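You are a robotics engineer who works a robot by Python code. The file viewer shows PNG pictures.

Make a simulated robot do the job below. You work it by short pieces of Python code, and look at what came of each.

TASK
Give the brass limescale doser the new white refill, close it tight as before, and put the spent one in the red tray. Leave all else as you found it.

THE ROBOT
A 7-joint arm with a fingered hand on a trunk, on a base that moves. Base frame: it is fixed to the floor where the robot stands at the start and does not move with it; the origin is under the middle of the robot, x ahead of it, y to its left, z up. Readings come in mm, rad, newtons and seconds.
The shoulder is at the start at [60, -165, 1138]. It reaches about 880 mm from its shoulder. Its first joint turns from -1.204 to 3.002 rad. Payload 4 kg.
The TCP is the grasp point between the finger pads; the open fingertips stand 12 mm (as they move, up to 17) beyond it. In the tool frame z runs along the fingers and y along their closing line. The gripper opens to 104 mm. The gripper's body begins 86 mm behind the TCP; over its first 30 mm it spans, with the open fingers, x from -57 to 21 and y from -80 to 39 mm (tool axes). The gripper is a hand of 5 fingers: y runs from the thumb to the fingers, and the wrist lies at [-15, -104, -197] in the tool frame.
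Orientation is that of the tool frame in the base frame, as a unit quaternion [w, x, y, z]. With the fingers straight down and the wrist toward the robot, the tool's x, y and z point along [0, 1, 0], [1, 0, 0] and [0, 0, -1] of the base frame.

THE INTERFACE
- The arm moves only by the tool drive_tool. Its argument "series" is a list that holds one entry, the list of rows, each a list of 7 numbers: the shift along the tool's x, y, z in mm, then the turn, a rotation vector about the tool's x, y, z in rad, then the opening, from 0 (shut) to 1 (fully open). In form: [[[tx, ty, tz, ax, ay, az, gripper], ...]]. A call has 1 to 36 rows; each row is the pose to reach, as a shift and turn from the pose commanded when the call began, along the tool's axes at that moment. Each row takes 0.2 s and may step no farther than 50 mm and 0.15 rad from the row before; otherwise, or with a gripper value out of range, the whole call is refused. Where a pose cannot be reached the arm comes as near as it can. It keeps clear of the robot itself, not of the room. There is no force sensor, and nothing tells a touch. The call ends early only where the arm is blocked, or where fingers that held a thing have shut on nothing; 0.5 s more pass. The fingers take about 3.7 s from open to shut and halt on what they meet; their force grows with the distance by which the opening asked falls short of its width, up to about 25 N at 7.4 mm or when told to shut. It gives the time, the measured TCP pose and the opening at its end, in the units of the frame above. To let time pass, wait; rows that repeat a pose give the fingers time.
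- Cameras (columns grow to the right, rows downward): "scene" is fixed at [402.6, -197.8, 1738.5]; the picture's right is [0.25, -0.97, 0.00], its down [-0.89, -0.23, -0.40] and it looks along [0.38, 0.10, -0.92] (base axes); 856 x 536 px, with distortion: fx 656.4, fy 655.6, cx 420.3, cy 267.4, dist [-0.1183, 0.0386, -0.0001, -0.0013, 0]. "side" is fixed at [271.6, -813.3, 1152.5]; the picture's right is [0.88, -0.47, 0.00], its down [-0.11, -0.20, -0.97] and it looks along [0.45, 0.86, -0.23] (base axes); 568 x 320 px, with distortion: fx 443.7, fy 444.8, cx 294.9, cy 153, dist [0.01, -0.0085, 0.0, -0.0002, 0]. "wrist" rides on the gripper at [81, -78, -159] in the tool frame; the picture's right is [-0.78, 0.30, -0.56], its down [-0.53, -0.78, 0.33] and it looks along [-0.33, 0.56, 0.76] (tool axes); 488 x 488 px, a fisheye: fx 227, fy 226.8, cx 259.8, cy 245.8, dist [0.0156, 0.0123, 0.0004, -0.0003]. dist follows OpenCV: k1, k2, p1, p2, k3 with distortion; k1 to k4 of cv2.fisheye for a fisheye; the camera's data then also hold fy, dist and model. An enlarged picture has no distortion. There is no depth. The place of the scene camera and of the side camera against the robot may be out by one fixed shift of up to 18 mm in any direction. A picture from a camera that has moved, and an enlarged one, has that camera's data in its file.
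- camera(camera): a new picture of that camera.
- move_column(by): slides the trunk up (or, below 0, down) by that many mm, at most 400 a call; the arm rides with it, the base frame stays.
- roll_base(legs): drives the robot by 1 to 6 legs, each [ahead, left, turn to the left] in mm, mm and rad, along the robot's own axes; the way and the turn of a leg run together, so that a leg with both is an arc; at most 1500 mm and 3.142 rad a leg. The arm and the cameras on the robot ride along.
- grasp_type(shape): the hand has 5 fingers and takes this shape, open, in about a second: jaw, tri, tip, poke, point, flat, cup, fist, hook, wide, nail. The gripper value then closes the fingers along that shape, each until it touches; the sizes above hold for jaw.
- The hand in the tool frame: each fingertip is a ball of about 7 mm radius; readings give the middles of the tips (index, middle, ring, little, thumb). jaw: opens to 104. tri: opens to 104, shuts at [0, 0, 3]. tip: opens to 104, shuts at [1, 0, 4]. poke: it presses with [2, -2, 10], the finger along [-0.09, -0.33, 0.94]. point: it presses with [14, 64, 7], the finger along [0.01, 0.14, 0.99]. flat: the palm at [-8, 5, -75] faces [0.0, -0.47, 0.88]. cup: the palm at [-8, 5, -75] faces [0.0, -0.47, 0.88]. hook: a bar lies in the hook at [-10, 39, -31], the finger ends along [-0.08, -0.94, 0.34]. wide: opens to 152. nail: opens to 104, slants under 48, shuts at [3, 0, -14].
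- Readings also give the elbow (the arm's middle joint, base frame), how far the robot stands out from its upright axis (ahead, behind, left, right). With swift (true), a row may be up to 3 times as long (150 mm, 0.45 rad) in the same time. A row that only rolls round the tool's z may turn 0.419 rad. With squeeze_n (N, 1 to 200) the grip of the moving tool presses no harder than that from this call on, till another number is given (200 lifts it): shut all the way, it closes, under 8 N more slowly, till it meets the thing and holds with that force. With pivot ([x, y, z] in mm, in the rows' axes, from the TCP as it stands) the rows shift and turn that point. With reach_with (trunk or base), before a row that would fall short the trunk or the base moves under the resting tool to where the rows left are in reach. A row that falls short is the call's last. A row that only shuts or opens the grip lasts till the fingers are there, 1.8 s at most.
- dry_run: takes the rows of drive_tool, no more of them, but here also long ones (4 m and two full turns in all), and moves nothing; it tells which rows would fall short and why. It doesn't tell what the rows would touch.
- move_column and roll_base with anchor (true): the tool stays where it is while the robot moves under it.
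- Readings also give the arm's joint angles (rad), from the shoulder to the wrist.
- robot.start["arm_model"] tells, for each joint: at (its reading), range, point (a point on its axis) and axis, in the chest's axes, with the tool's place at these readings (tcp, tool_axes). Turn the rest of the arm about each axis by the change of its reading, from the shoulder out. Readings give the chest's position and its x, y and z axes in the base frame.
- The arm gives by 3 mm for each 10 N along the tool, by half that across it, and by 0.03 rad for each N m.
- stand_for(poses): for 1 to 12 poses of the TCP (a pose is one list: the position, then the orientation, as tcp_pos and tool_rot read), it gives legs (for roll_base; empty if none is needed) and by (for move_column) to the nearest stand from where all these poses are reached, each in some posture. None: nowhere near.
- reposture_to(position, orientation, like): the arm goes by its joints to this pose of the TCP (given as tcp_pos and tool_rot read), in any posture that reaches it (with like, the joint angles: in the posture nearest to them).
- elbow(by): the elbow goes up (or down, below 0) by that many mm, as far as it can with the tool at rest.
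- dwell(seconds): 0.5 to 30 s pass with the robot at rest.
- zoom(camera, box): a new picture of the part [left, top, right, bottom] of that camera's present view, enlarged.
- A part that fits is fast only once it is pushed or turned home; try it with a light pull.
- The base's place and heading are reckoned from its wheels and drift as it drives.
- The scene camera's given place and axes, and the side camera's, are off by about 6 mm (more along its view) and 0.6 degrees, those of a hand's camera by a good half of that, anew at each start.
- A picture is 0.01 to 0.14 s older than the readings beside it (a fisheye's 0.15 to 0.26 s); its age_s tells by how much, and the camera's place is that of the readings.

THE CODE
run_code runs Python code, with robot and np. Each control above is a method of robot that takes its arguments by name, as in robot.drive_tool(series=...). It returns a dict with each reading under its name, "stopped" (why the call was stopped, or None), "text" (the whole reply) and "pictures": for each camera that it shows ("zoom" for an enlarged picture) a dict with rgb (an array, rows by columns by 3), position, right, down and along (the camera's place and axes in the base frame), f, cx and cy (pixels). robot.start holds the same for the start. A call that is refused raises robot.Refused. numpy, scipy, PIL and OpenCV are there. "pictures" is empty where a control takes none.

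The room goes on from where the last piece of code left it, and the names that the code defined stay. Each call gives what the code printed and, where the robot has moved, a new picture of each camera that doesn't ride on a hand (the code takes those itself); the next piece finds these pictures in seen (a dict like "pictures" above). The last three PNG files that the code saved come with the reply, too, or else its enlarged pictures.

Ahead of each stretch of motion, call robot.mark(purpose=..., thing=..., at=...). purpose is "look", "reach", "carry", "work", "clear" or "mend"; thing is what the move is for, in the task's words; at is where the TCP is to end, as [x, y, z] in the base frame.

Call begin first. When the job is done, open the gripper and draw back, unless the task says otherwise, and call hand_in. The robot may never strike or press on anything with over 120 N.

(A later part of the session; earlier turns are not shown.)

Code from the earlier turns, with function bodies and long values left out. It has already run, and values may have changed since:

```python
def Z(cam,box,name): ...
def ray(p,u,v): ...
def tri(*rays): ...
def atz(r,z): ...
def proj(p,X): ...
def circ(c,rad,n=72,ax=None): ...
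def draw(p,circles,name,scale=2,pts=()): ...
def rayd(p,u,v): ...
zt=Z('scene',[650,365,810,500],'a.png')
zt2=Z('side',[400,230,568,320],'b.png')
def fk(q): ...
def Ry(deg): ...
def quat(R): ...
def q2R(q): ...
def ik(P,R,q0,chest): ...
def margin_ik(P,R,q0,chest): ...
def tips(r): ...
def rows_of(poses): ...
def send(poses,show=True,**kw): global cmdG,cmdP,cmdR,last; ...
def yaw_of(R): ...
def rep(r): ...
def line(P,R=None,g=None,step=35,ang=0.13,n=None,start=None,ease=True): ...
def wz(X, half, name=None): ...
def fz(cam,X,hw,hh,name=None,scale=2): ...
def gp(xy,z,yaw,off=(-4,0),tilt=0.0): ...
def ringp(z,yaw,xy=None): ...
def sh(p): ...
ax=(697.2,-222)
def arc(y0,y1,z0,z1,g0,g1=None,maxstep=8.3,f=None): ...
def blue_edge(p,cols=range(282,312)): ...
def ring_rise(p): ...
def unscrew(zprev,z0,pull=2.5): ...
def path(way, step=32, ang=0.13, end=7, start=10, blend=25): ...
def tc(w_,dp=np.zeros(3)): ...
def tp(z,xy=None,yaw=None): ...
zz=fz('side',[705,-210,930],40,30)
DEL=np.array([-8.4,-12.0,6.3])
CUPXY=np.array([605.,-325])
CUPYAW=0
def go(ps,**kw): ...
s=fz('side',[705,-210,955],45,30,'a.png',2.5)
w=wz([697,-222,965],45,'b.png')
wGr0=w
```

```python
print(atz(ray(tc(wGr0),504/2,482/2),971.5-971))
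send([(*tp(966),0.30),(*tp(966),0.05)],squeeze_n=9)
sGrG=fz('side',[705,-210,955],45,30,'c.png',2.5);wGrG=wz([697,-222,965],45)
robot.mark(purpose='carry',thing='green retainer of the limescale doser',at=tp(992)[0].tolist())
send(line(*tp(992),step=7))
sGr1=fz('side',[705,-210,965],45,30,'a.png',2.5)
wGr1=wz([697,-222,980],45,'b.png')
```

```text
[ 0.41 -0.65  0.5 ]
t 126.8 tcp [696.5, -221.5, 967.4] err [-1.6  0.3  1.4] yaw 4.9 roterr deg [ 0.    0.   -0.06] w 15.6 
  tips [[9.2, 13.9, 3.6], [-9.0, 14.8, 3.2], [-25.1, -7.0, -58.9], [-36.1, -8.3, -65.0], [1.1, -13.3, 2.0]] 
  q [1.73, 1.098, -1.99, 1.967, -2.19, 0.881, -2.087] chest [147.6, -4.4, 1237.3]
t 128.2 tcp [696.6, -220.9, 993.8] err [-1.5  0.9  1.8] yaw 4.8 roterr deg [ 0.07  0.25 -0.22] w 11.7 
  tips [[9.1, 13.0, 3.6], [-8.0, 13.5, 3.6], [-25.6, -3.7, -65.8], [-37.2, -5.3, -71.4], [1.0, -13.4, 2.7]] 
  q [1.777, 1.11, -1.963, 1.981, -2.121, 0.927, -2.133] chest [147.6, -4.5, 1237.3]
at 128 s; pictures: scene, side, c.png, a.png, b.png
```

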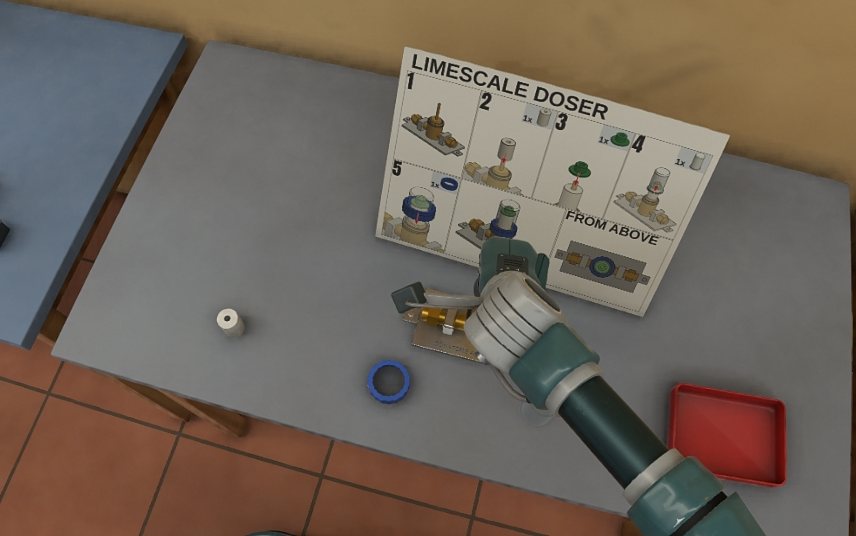

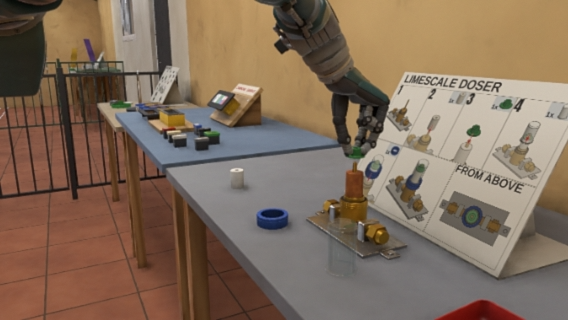

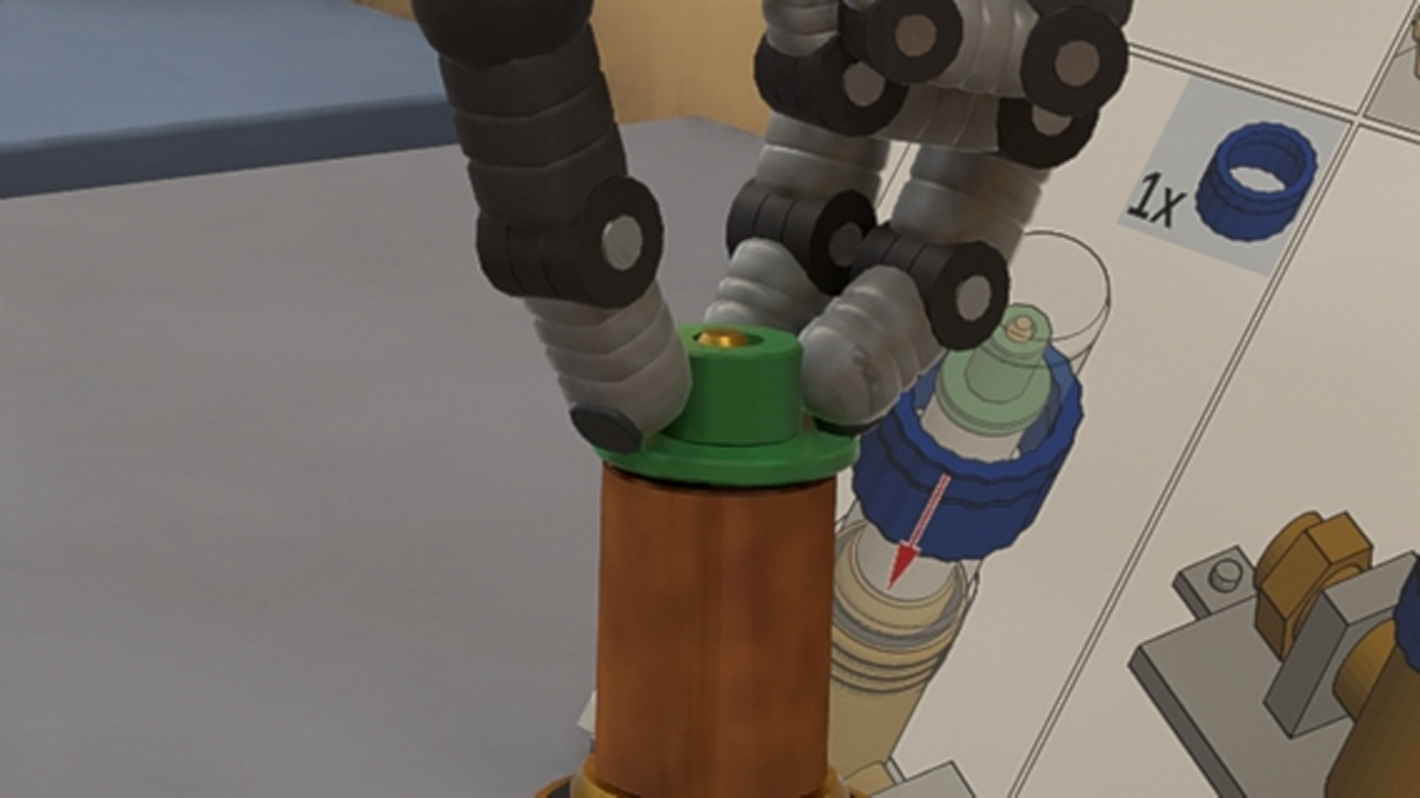

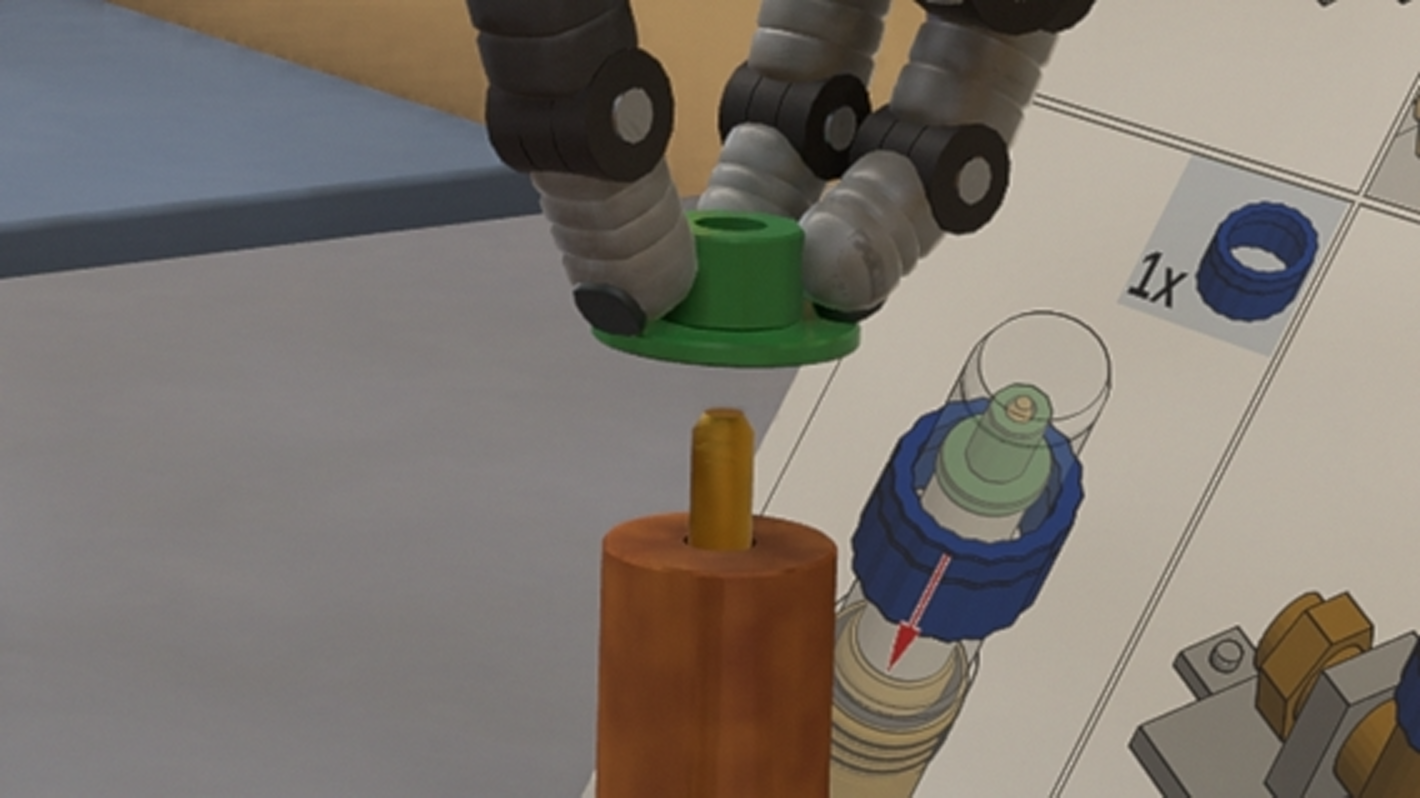

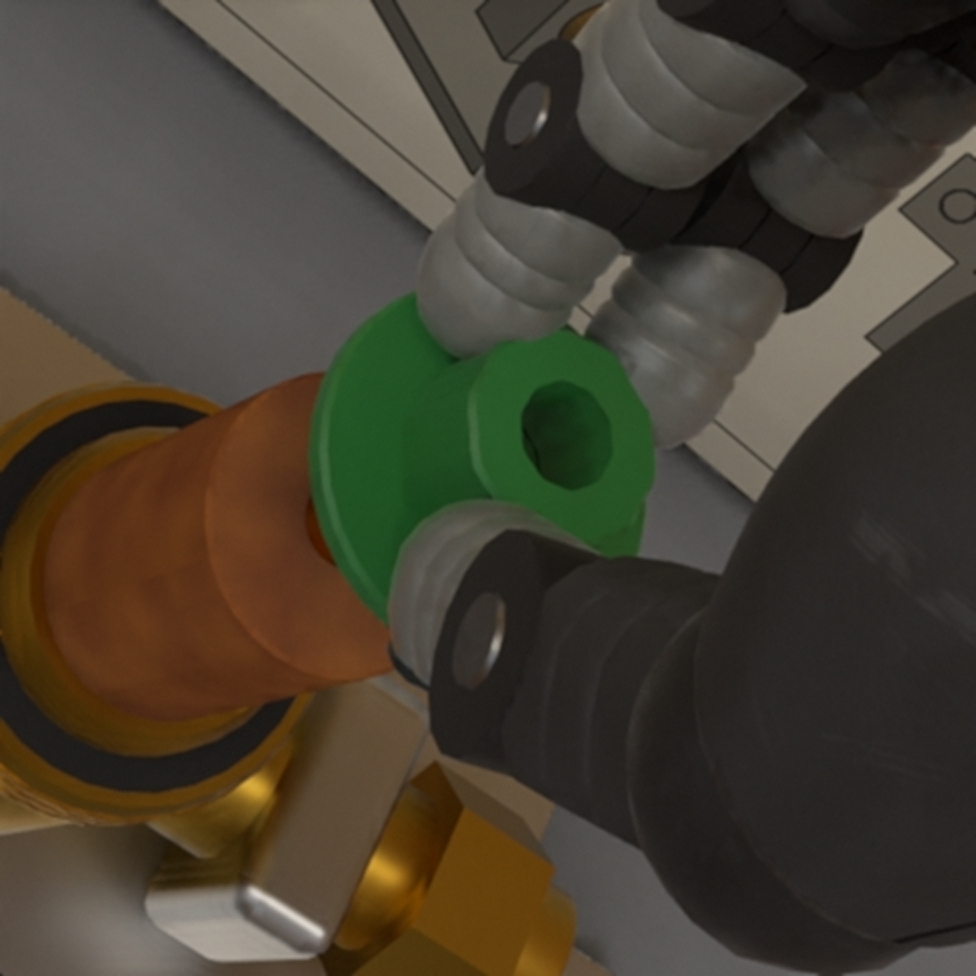

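```python
GRXY=np.array([600.,-215]);GRYAW=0
robot.mark(purpose='carry',thing='green retainer of the limescale doser',at=tp(852,GRXY)[0].tolist())
go(path([(*tp(995,[645,-218],2),.05),(*tp(925,GRXY,GRYAW),.05),(*tp(851.8,GRXY,GRYAW),.05)],end=4))
s=fz('side',np.r_[GRXY,855]-DEL,45,30)
draw(sh(s),[((GRXY[0]-1.5,GRXY[1],841.3),17)],'a.png',2.5)
w=wz([*GRXY,850],45,'b.png');wGrT=w
```

```text
t 130.8 tcp [597.9, -212.8, 854.6] err [-2.1  2.2  2.8] yaw 0.1 roterr deg [0.24 0.08 0.08] w 12.3 
  tips [[8.6, 11.6, 4.1], [-8.6, 13.3, 2.7], [-25.6, -3.7, -65.8], [-37.2, -5.3, -71.4], [1.0, -13.4, 2.7]] 
  q [1.426, 1.162, -2.068, 2.161, -2.749, 0.927, -1.614] chest [147.7, -3.6, 1238.9]
at 131 s; pictures: scene, side, a.png, b.png
```

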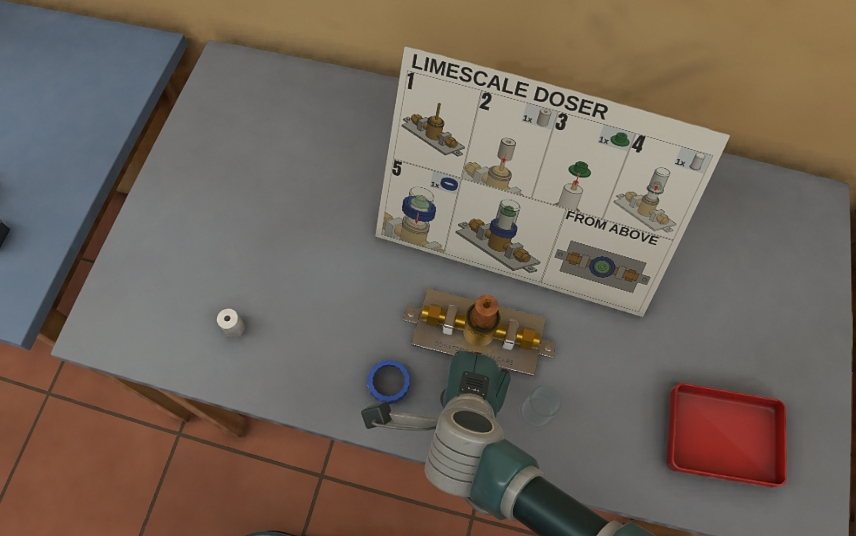

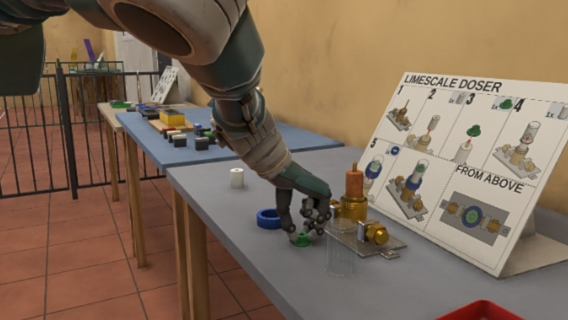

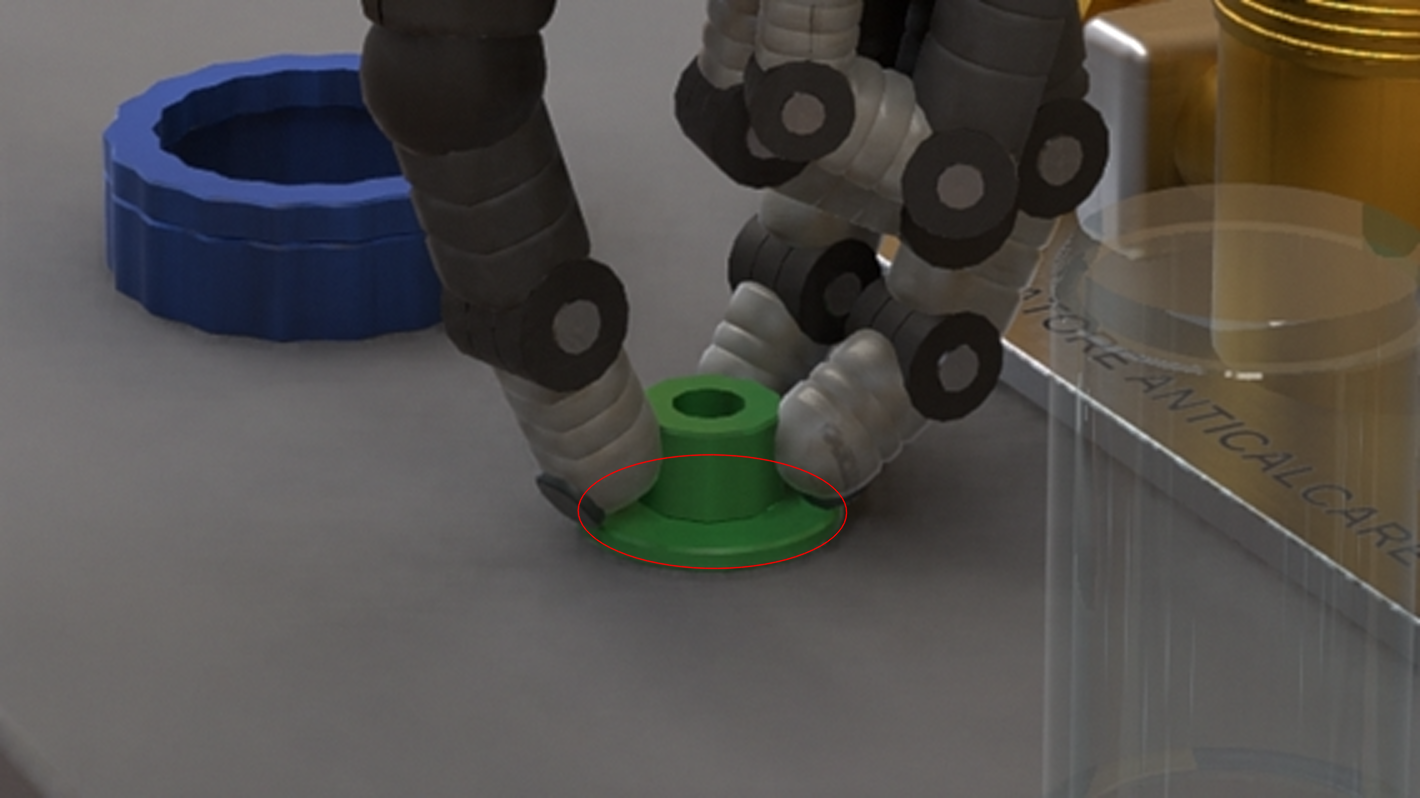

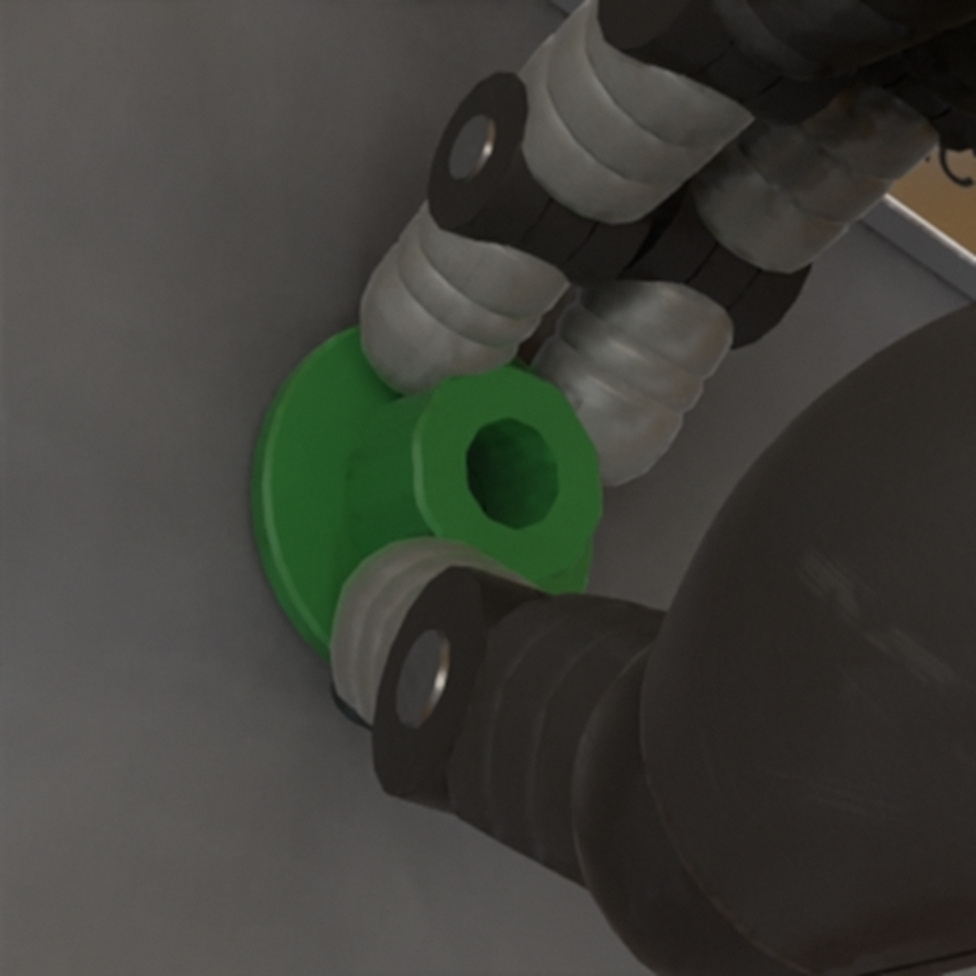

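```python
robot.mark(purpose='clear',thing='green retainer of the limescale doser',at=tp(900,GRXY)[0].tolist())
send([(*tp(851.8,GRXY,GRYAW),0.28)],show=False)
robot.mark(purpose='reach',thing='spent refill',at=tp(944)[0].tolist())
go(path([(*tp(900,GRXY,GRYAW),.30),(*tp(1003,[612,-216],2),.42),(*tp(1003),.46),(*tp(944),.44)],end=5),show=False)
wOld0=wz([697,-222,945],45)
send([(*tp(944),0.16)],squeeze_n=10)
sOldG=fz('side',[705,-210,935],50,34,'c.png',2.5);wOldG=wz([697,-222,945],45)
robot.mark(purpose='carry',thing='spent refill',at=tp(1014)[0].tolist())
send(line(*tp(1013),step=10))
sOld1=fz('side',[705,-210,975],50,34,'a.png',2.5)
wOld1=wz([697,-222,990],45,'b.png')
```

```text
t 137.1 tcp [696.3, -220.9, 944.3] err [-1.8  0.9  0.3] yaw 4.9 roterr deg [ 0.08  0.08 -0.06] w 26.6 
  tips [[8.8, 18.6, 3.0], [-8.4, 18.7, 4.0], [-24.7, -8.5, -61.3], [-35.6, -7.8, -66.0], [0.1, -19.1, 2.2]] 
  q [1.663, 1.089, -1.99, 1.948, -2.257, 0.843, -2.051] chest [149.6, -3.1, 1240.0]
t 139.4 tcp [696.4, -219.5, 1014.0] err [-1.7  2.3  1. ] yaw 4.9 roterr deg [ 0.08  0.08 -0.06] w 22.1 
  tips [[8.5, 18.1, 4.2], [-8.4, 18.7, 4.0], [-25.4, -5.4, -66.6], [-37.3, -5.0, -70.2], [-0.8, -18.9, 3.4]] 
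  q [1.789, 1.122, -1.922, 1.99, -2.077, 0.962, -2.168] chest [149.5, -3.1, 1240.0]
at 139 s; pictures: scene, side, c.png, a.png, b.png
```

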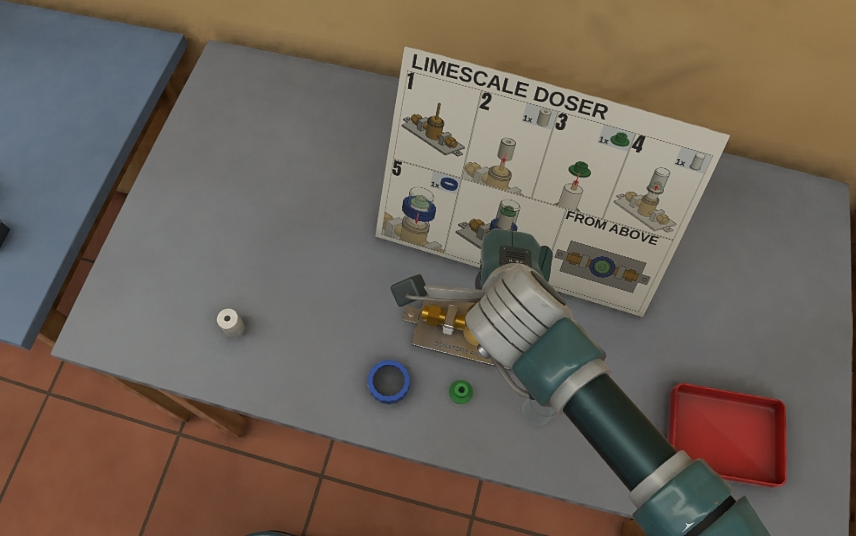

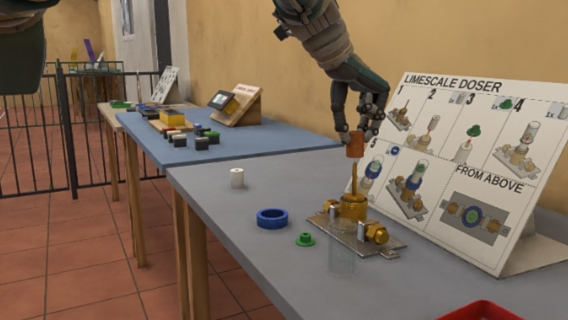

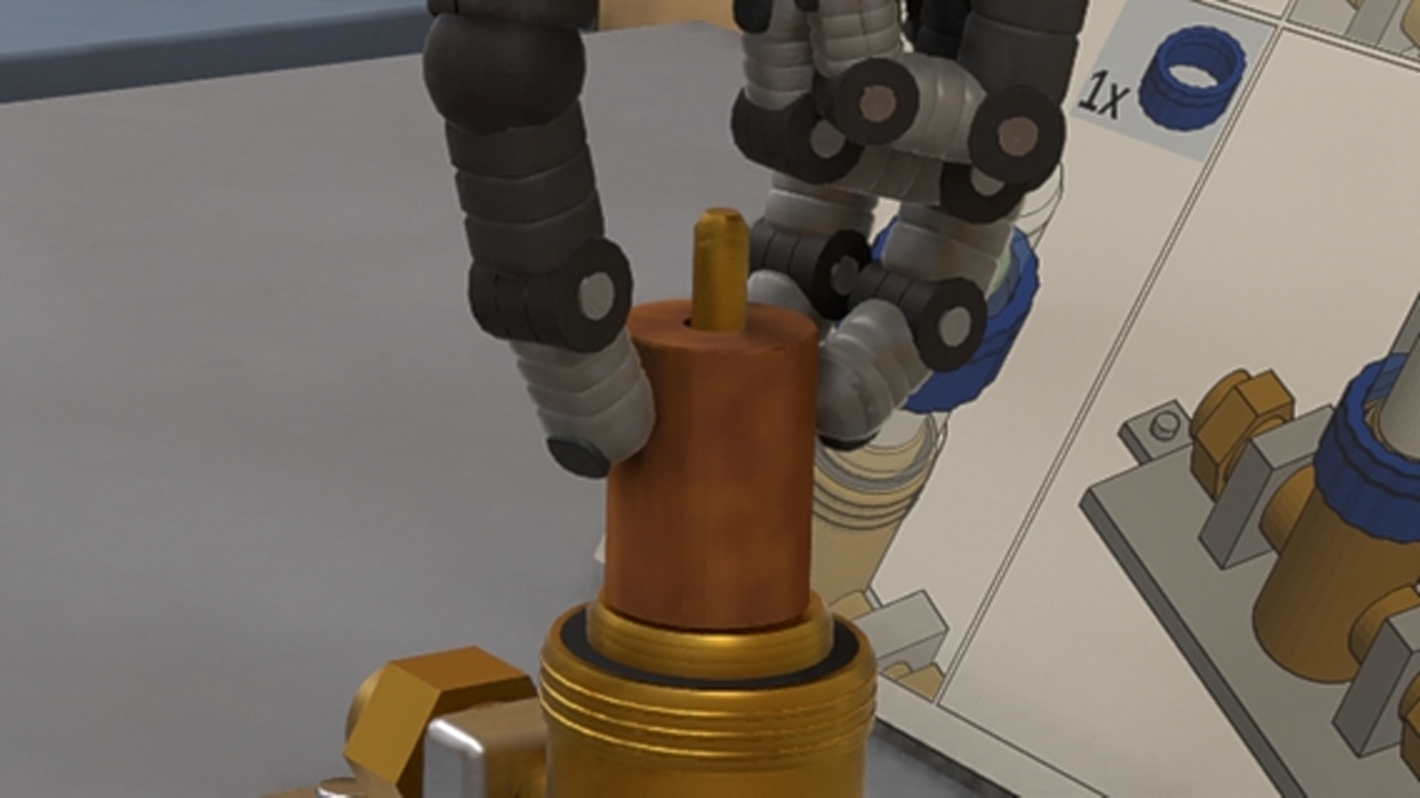

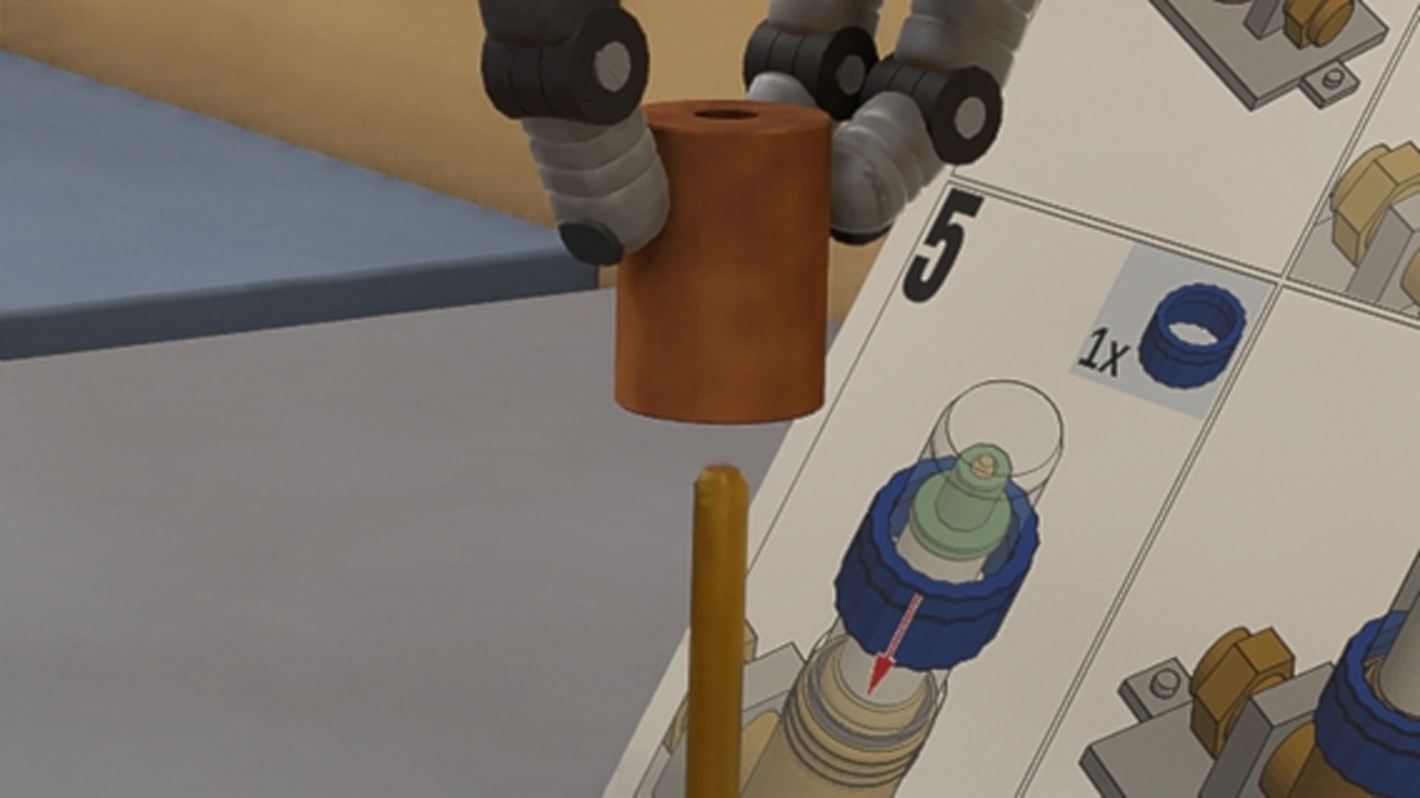

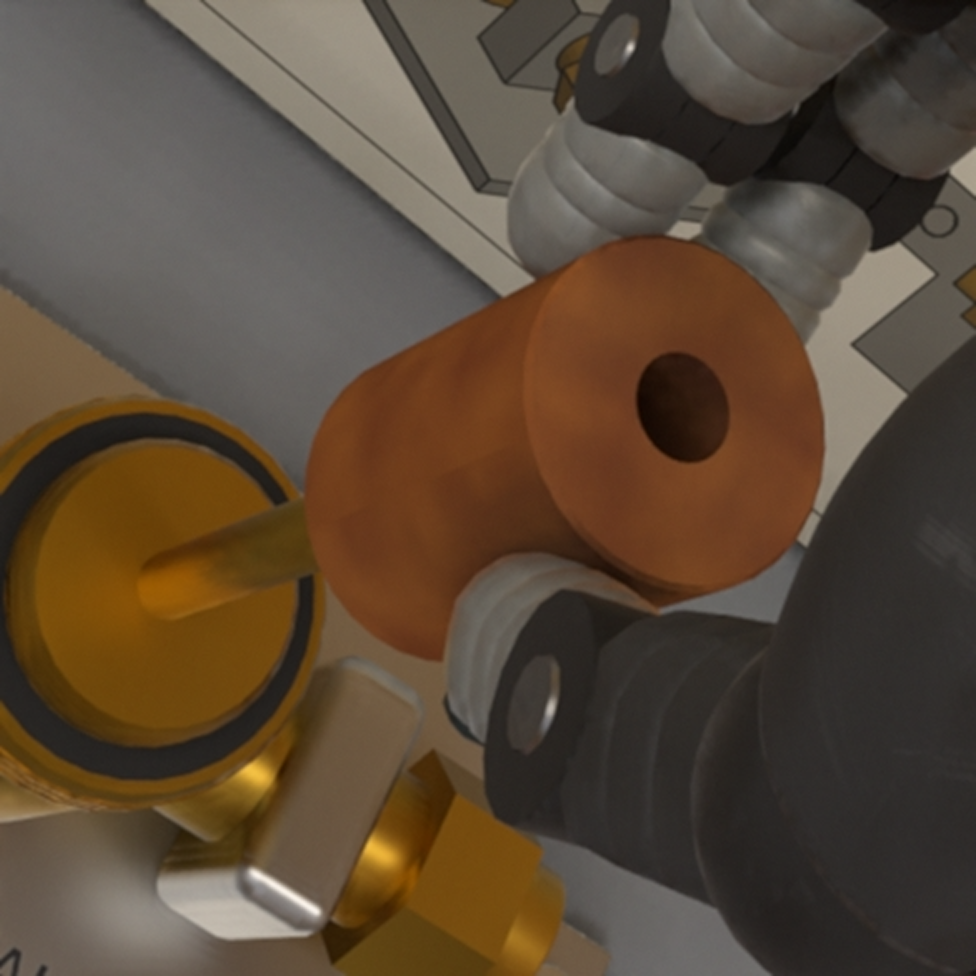

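```python
c,e=tri(ray(sh(zt),213,77),ray(sh(zt2),279,245));print(c,e)
cs=np.array([atz(ray(sh(zt),*uv),c[2]) for uv in [(213,77),(632,152),(645,463),(207,385)]]);print(cs,cs.mean(0))
TRXY=cs.mean(0)[:2]+[2,5]
robot.mark(purpose='carry',thing='spent refill',at=tp(876,TRXY)[0].tolist())
go(path([(*tp(1018,[690,-280],2),.16),(*tp(975,TRXY+[5,25],-18),.16),(*tp(930,TRXY,-20),.16),(*tp(879,TRXY,-20),.16)],end=4,step=40))
wT=wz([*TRXY,850],80,'b.png')
sT=fz('scene',np.r_[TRXY,860]-DEL,90,62,'a.png',1.5)
```

```text
[ 679.79 -507.47  867.82] [2.91, 2.91]
[[ 677.31 -505.43  867.82]
 [ 687.27 -655.75  867.82]
 [ 578.32 -662.89  867.82]
 [ 566.93 -513.51  867.82]] [ 627.46 -584.39  867.82]
t 143.3 tcp [627.1, -579.2, 880.1] err [-2.36  0.19  1.1 ] yaw -20.0 roterr deg [-0.39  0.15 -0.04] w 22.5 
  tips [[8.5, 18.1, 4.2], [-8.4, 18.7, 4.0], [-25.4, -5.4, -66.6], [-37.3, -5.0, -70.2], [0.2, -19.9, 2.6]] 
  q [1.607, 1.51, -2.107, 1.431, -1.843, 0.469, -2.632] chest [147.4, -5.6, 1239.3]
at 143 s; pictures: scene, side, b.png, a.png
```

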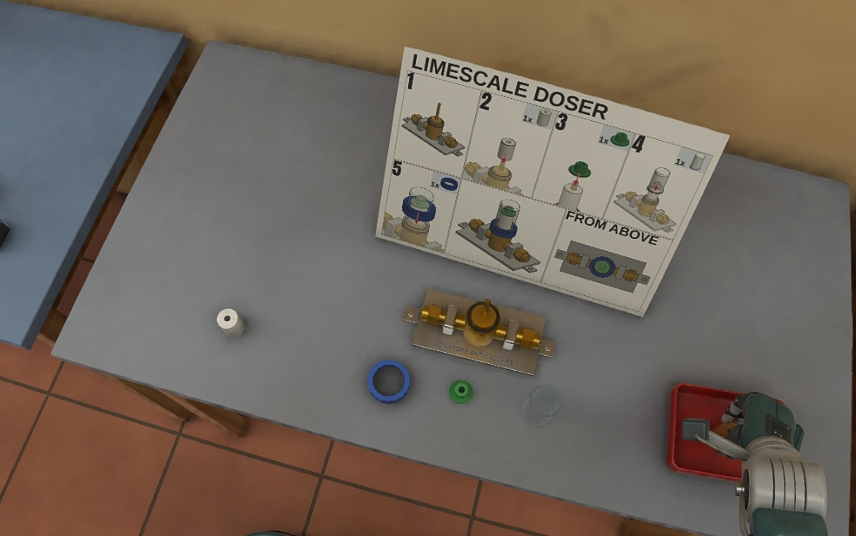

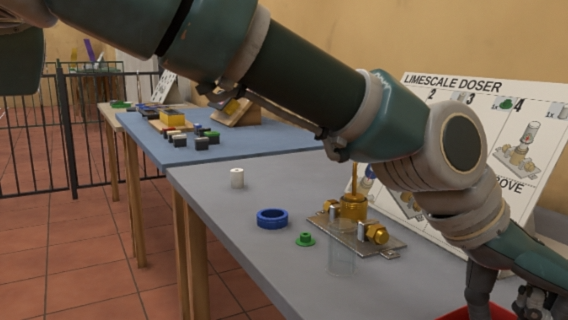

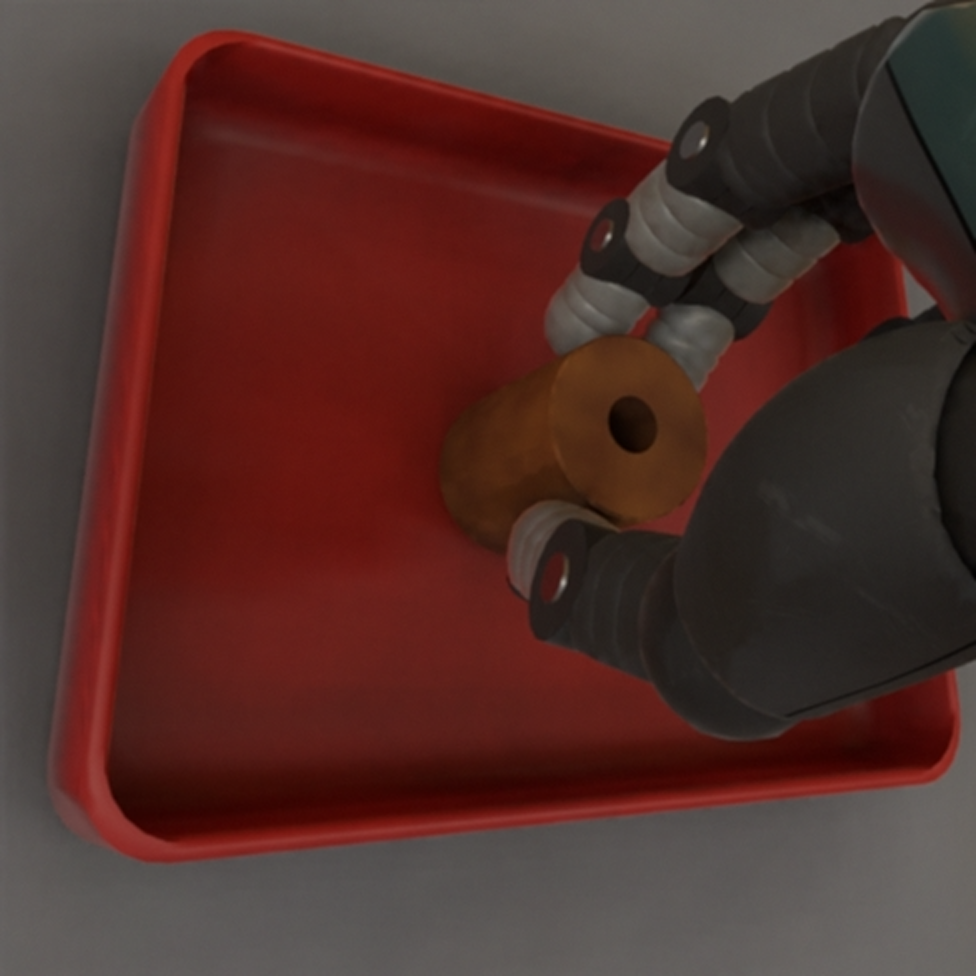

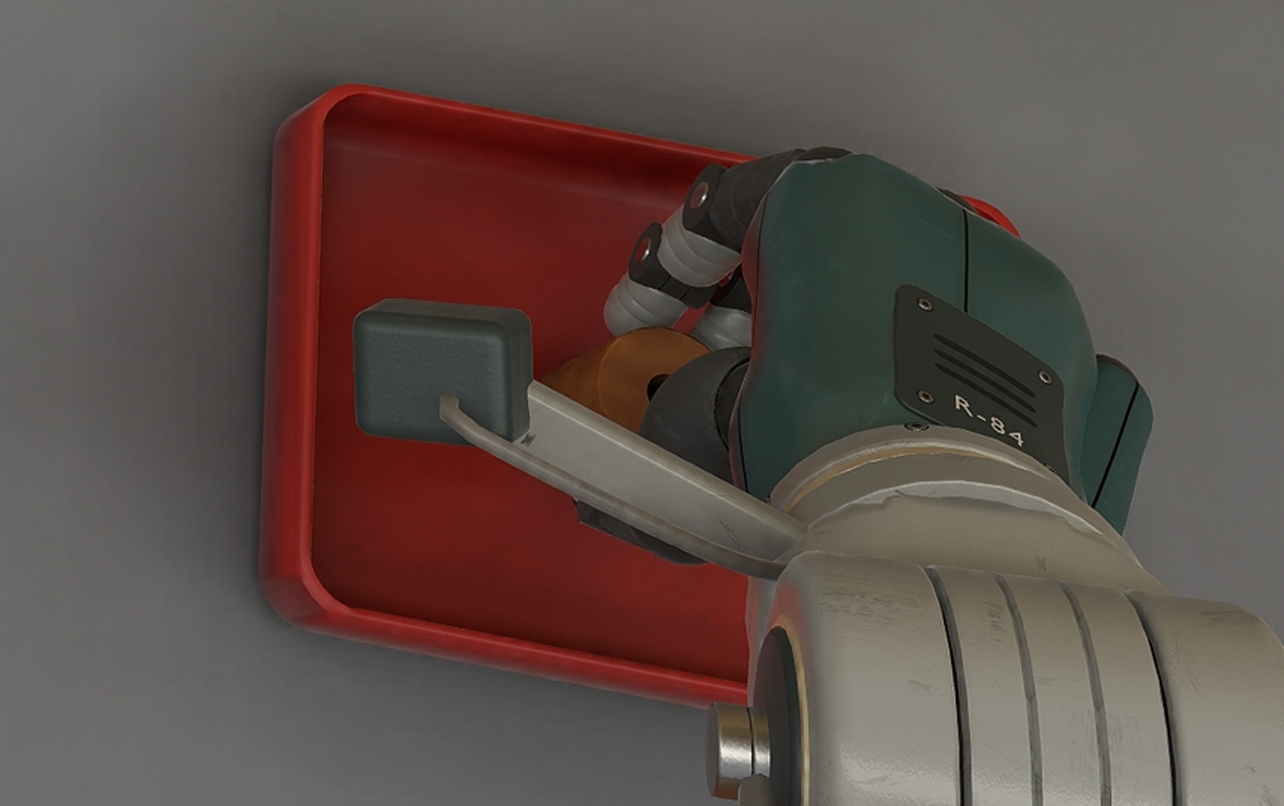

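```python
scParts=fz('scene',[610,-205,850],125,78,'c.png',1.6)
send([(*tp(877,TRXY,-20),.16),(*tp(875.3,TRXY,-20),.16)])
robot.mark(purpose='clear',thing='spent refill',at=tp(930,TRXY)[0].tolist())
send([(*tp(875.3,TRXY,-20),.44)],show=False)
NEWXY=np.array([615.5,122.5]);NEWYAW=25
ps=path([(*tp(965,TRXY,-20),.44),(*tp(985,[615,-400],-10),.46),(*tp(975,[612,-60],14),.48),(*tp(945,NEWXY,NEWYAW),.48),(*tp(903,NEWXY,NEWYAW),.48)],step=45,blend=35)
print(len(ps),robot.dry_run(series=[rows_of(ps+[(*tp(873,NEWXY,NEWYAW),.48)])])['text'])
```

```text
t 144.2 tcp [627.8, -578.3, 877.3] err [-1.66  1.09  2.  ] yaw -20.0 roterr deg [-0.39  0.15 -0.04] w 23.7 
  tips [[7.9, 17.8, 2.8], [-9.2, 17.5, 4.7], [-25.4, -5.4, -66.6], [-37.3, -5.0, -70.2], [0.2, -19.9, 2.6]] 
  q [1.6, 1.501, -2.108, 1.422, -1.838, 0.461, -2.632] chest [146.2, -4.8, 1240.3]
25 every row is in reach
fingertips at the last pose, as now bent (base frame): [[637.0, 143.0, 871.0], [645.0, 128.0, 870.0], [618.0, 98.0, 930.0], [622.0, 87.0, 936.0], [586.0, 111.0, 871.0]]
at 146 s; pictures: scene, side, c.png
```

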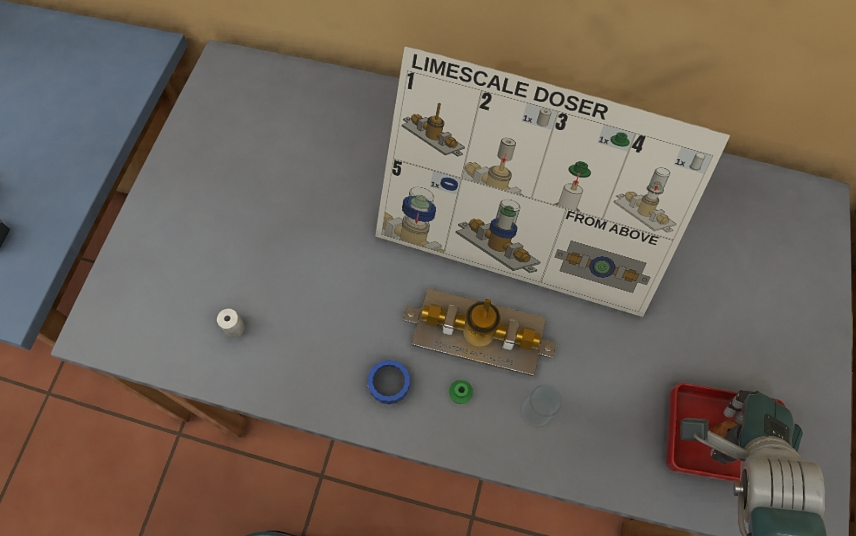

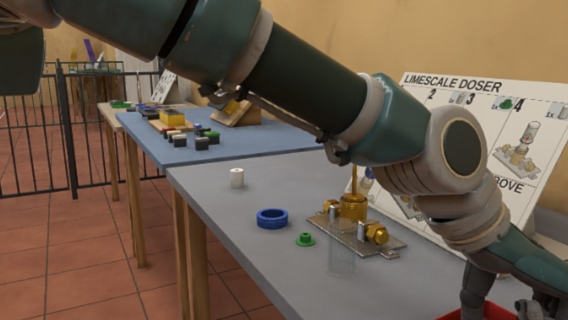

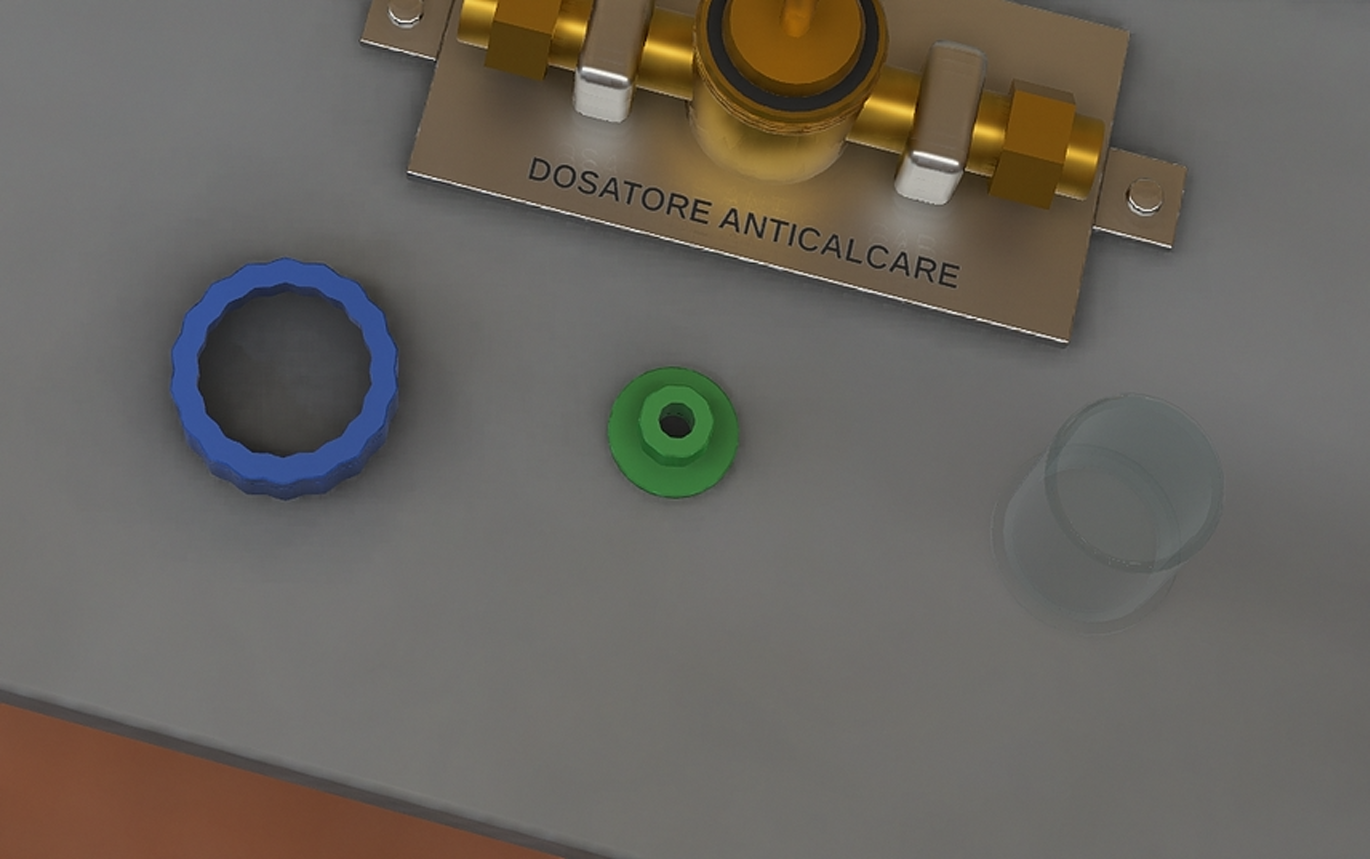

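```python
robot.mark(purpose='reach',thing='new white refill',at=tp(873,NEWXY)[0].tolist())
send(ps)
wNew0=wz([*NEWXY,880],45,'b.png')
s=fz('side',np.r_[NEWXY,885]-DEL,45,30,'a.png',2.5)
sT=fz('scene',np.r_[TRXY,860]-DEL,90,62,'c.png',1)
```

```text
t 151.5 tcp [613.3, 124.7, 904.5] err [-2.2  2.2  1.5] yaw 24.8 roterr deg [ 0.15  0.45 -0.25] w 48.6 
  tips [[7.9, 30.3, 3.8], [-9.2, 32.1, 3.8], [-24.7, -7.5, -56.6], [-36.2, -8.2, -62.6], [0.6, -33.0, 3.2]] 
  q [1.494, 0.264, -1.913, 1.904, -2.449, 1.126, -1.63] chest [147.9, -1.9, 1238.3]
at 152 s; pictures: scene, side, b.png, a.png, c.png
```

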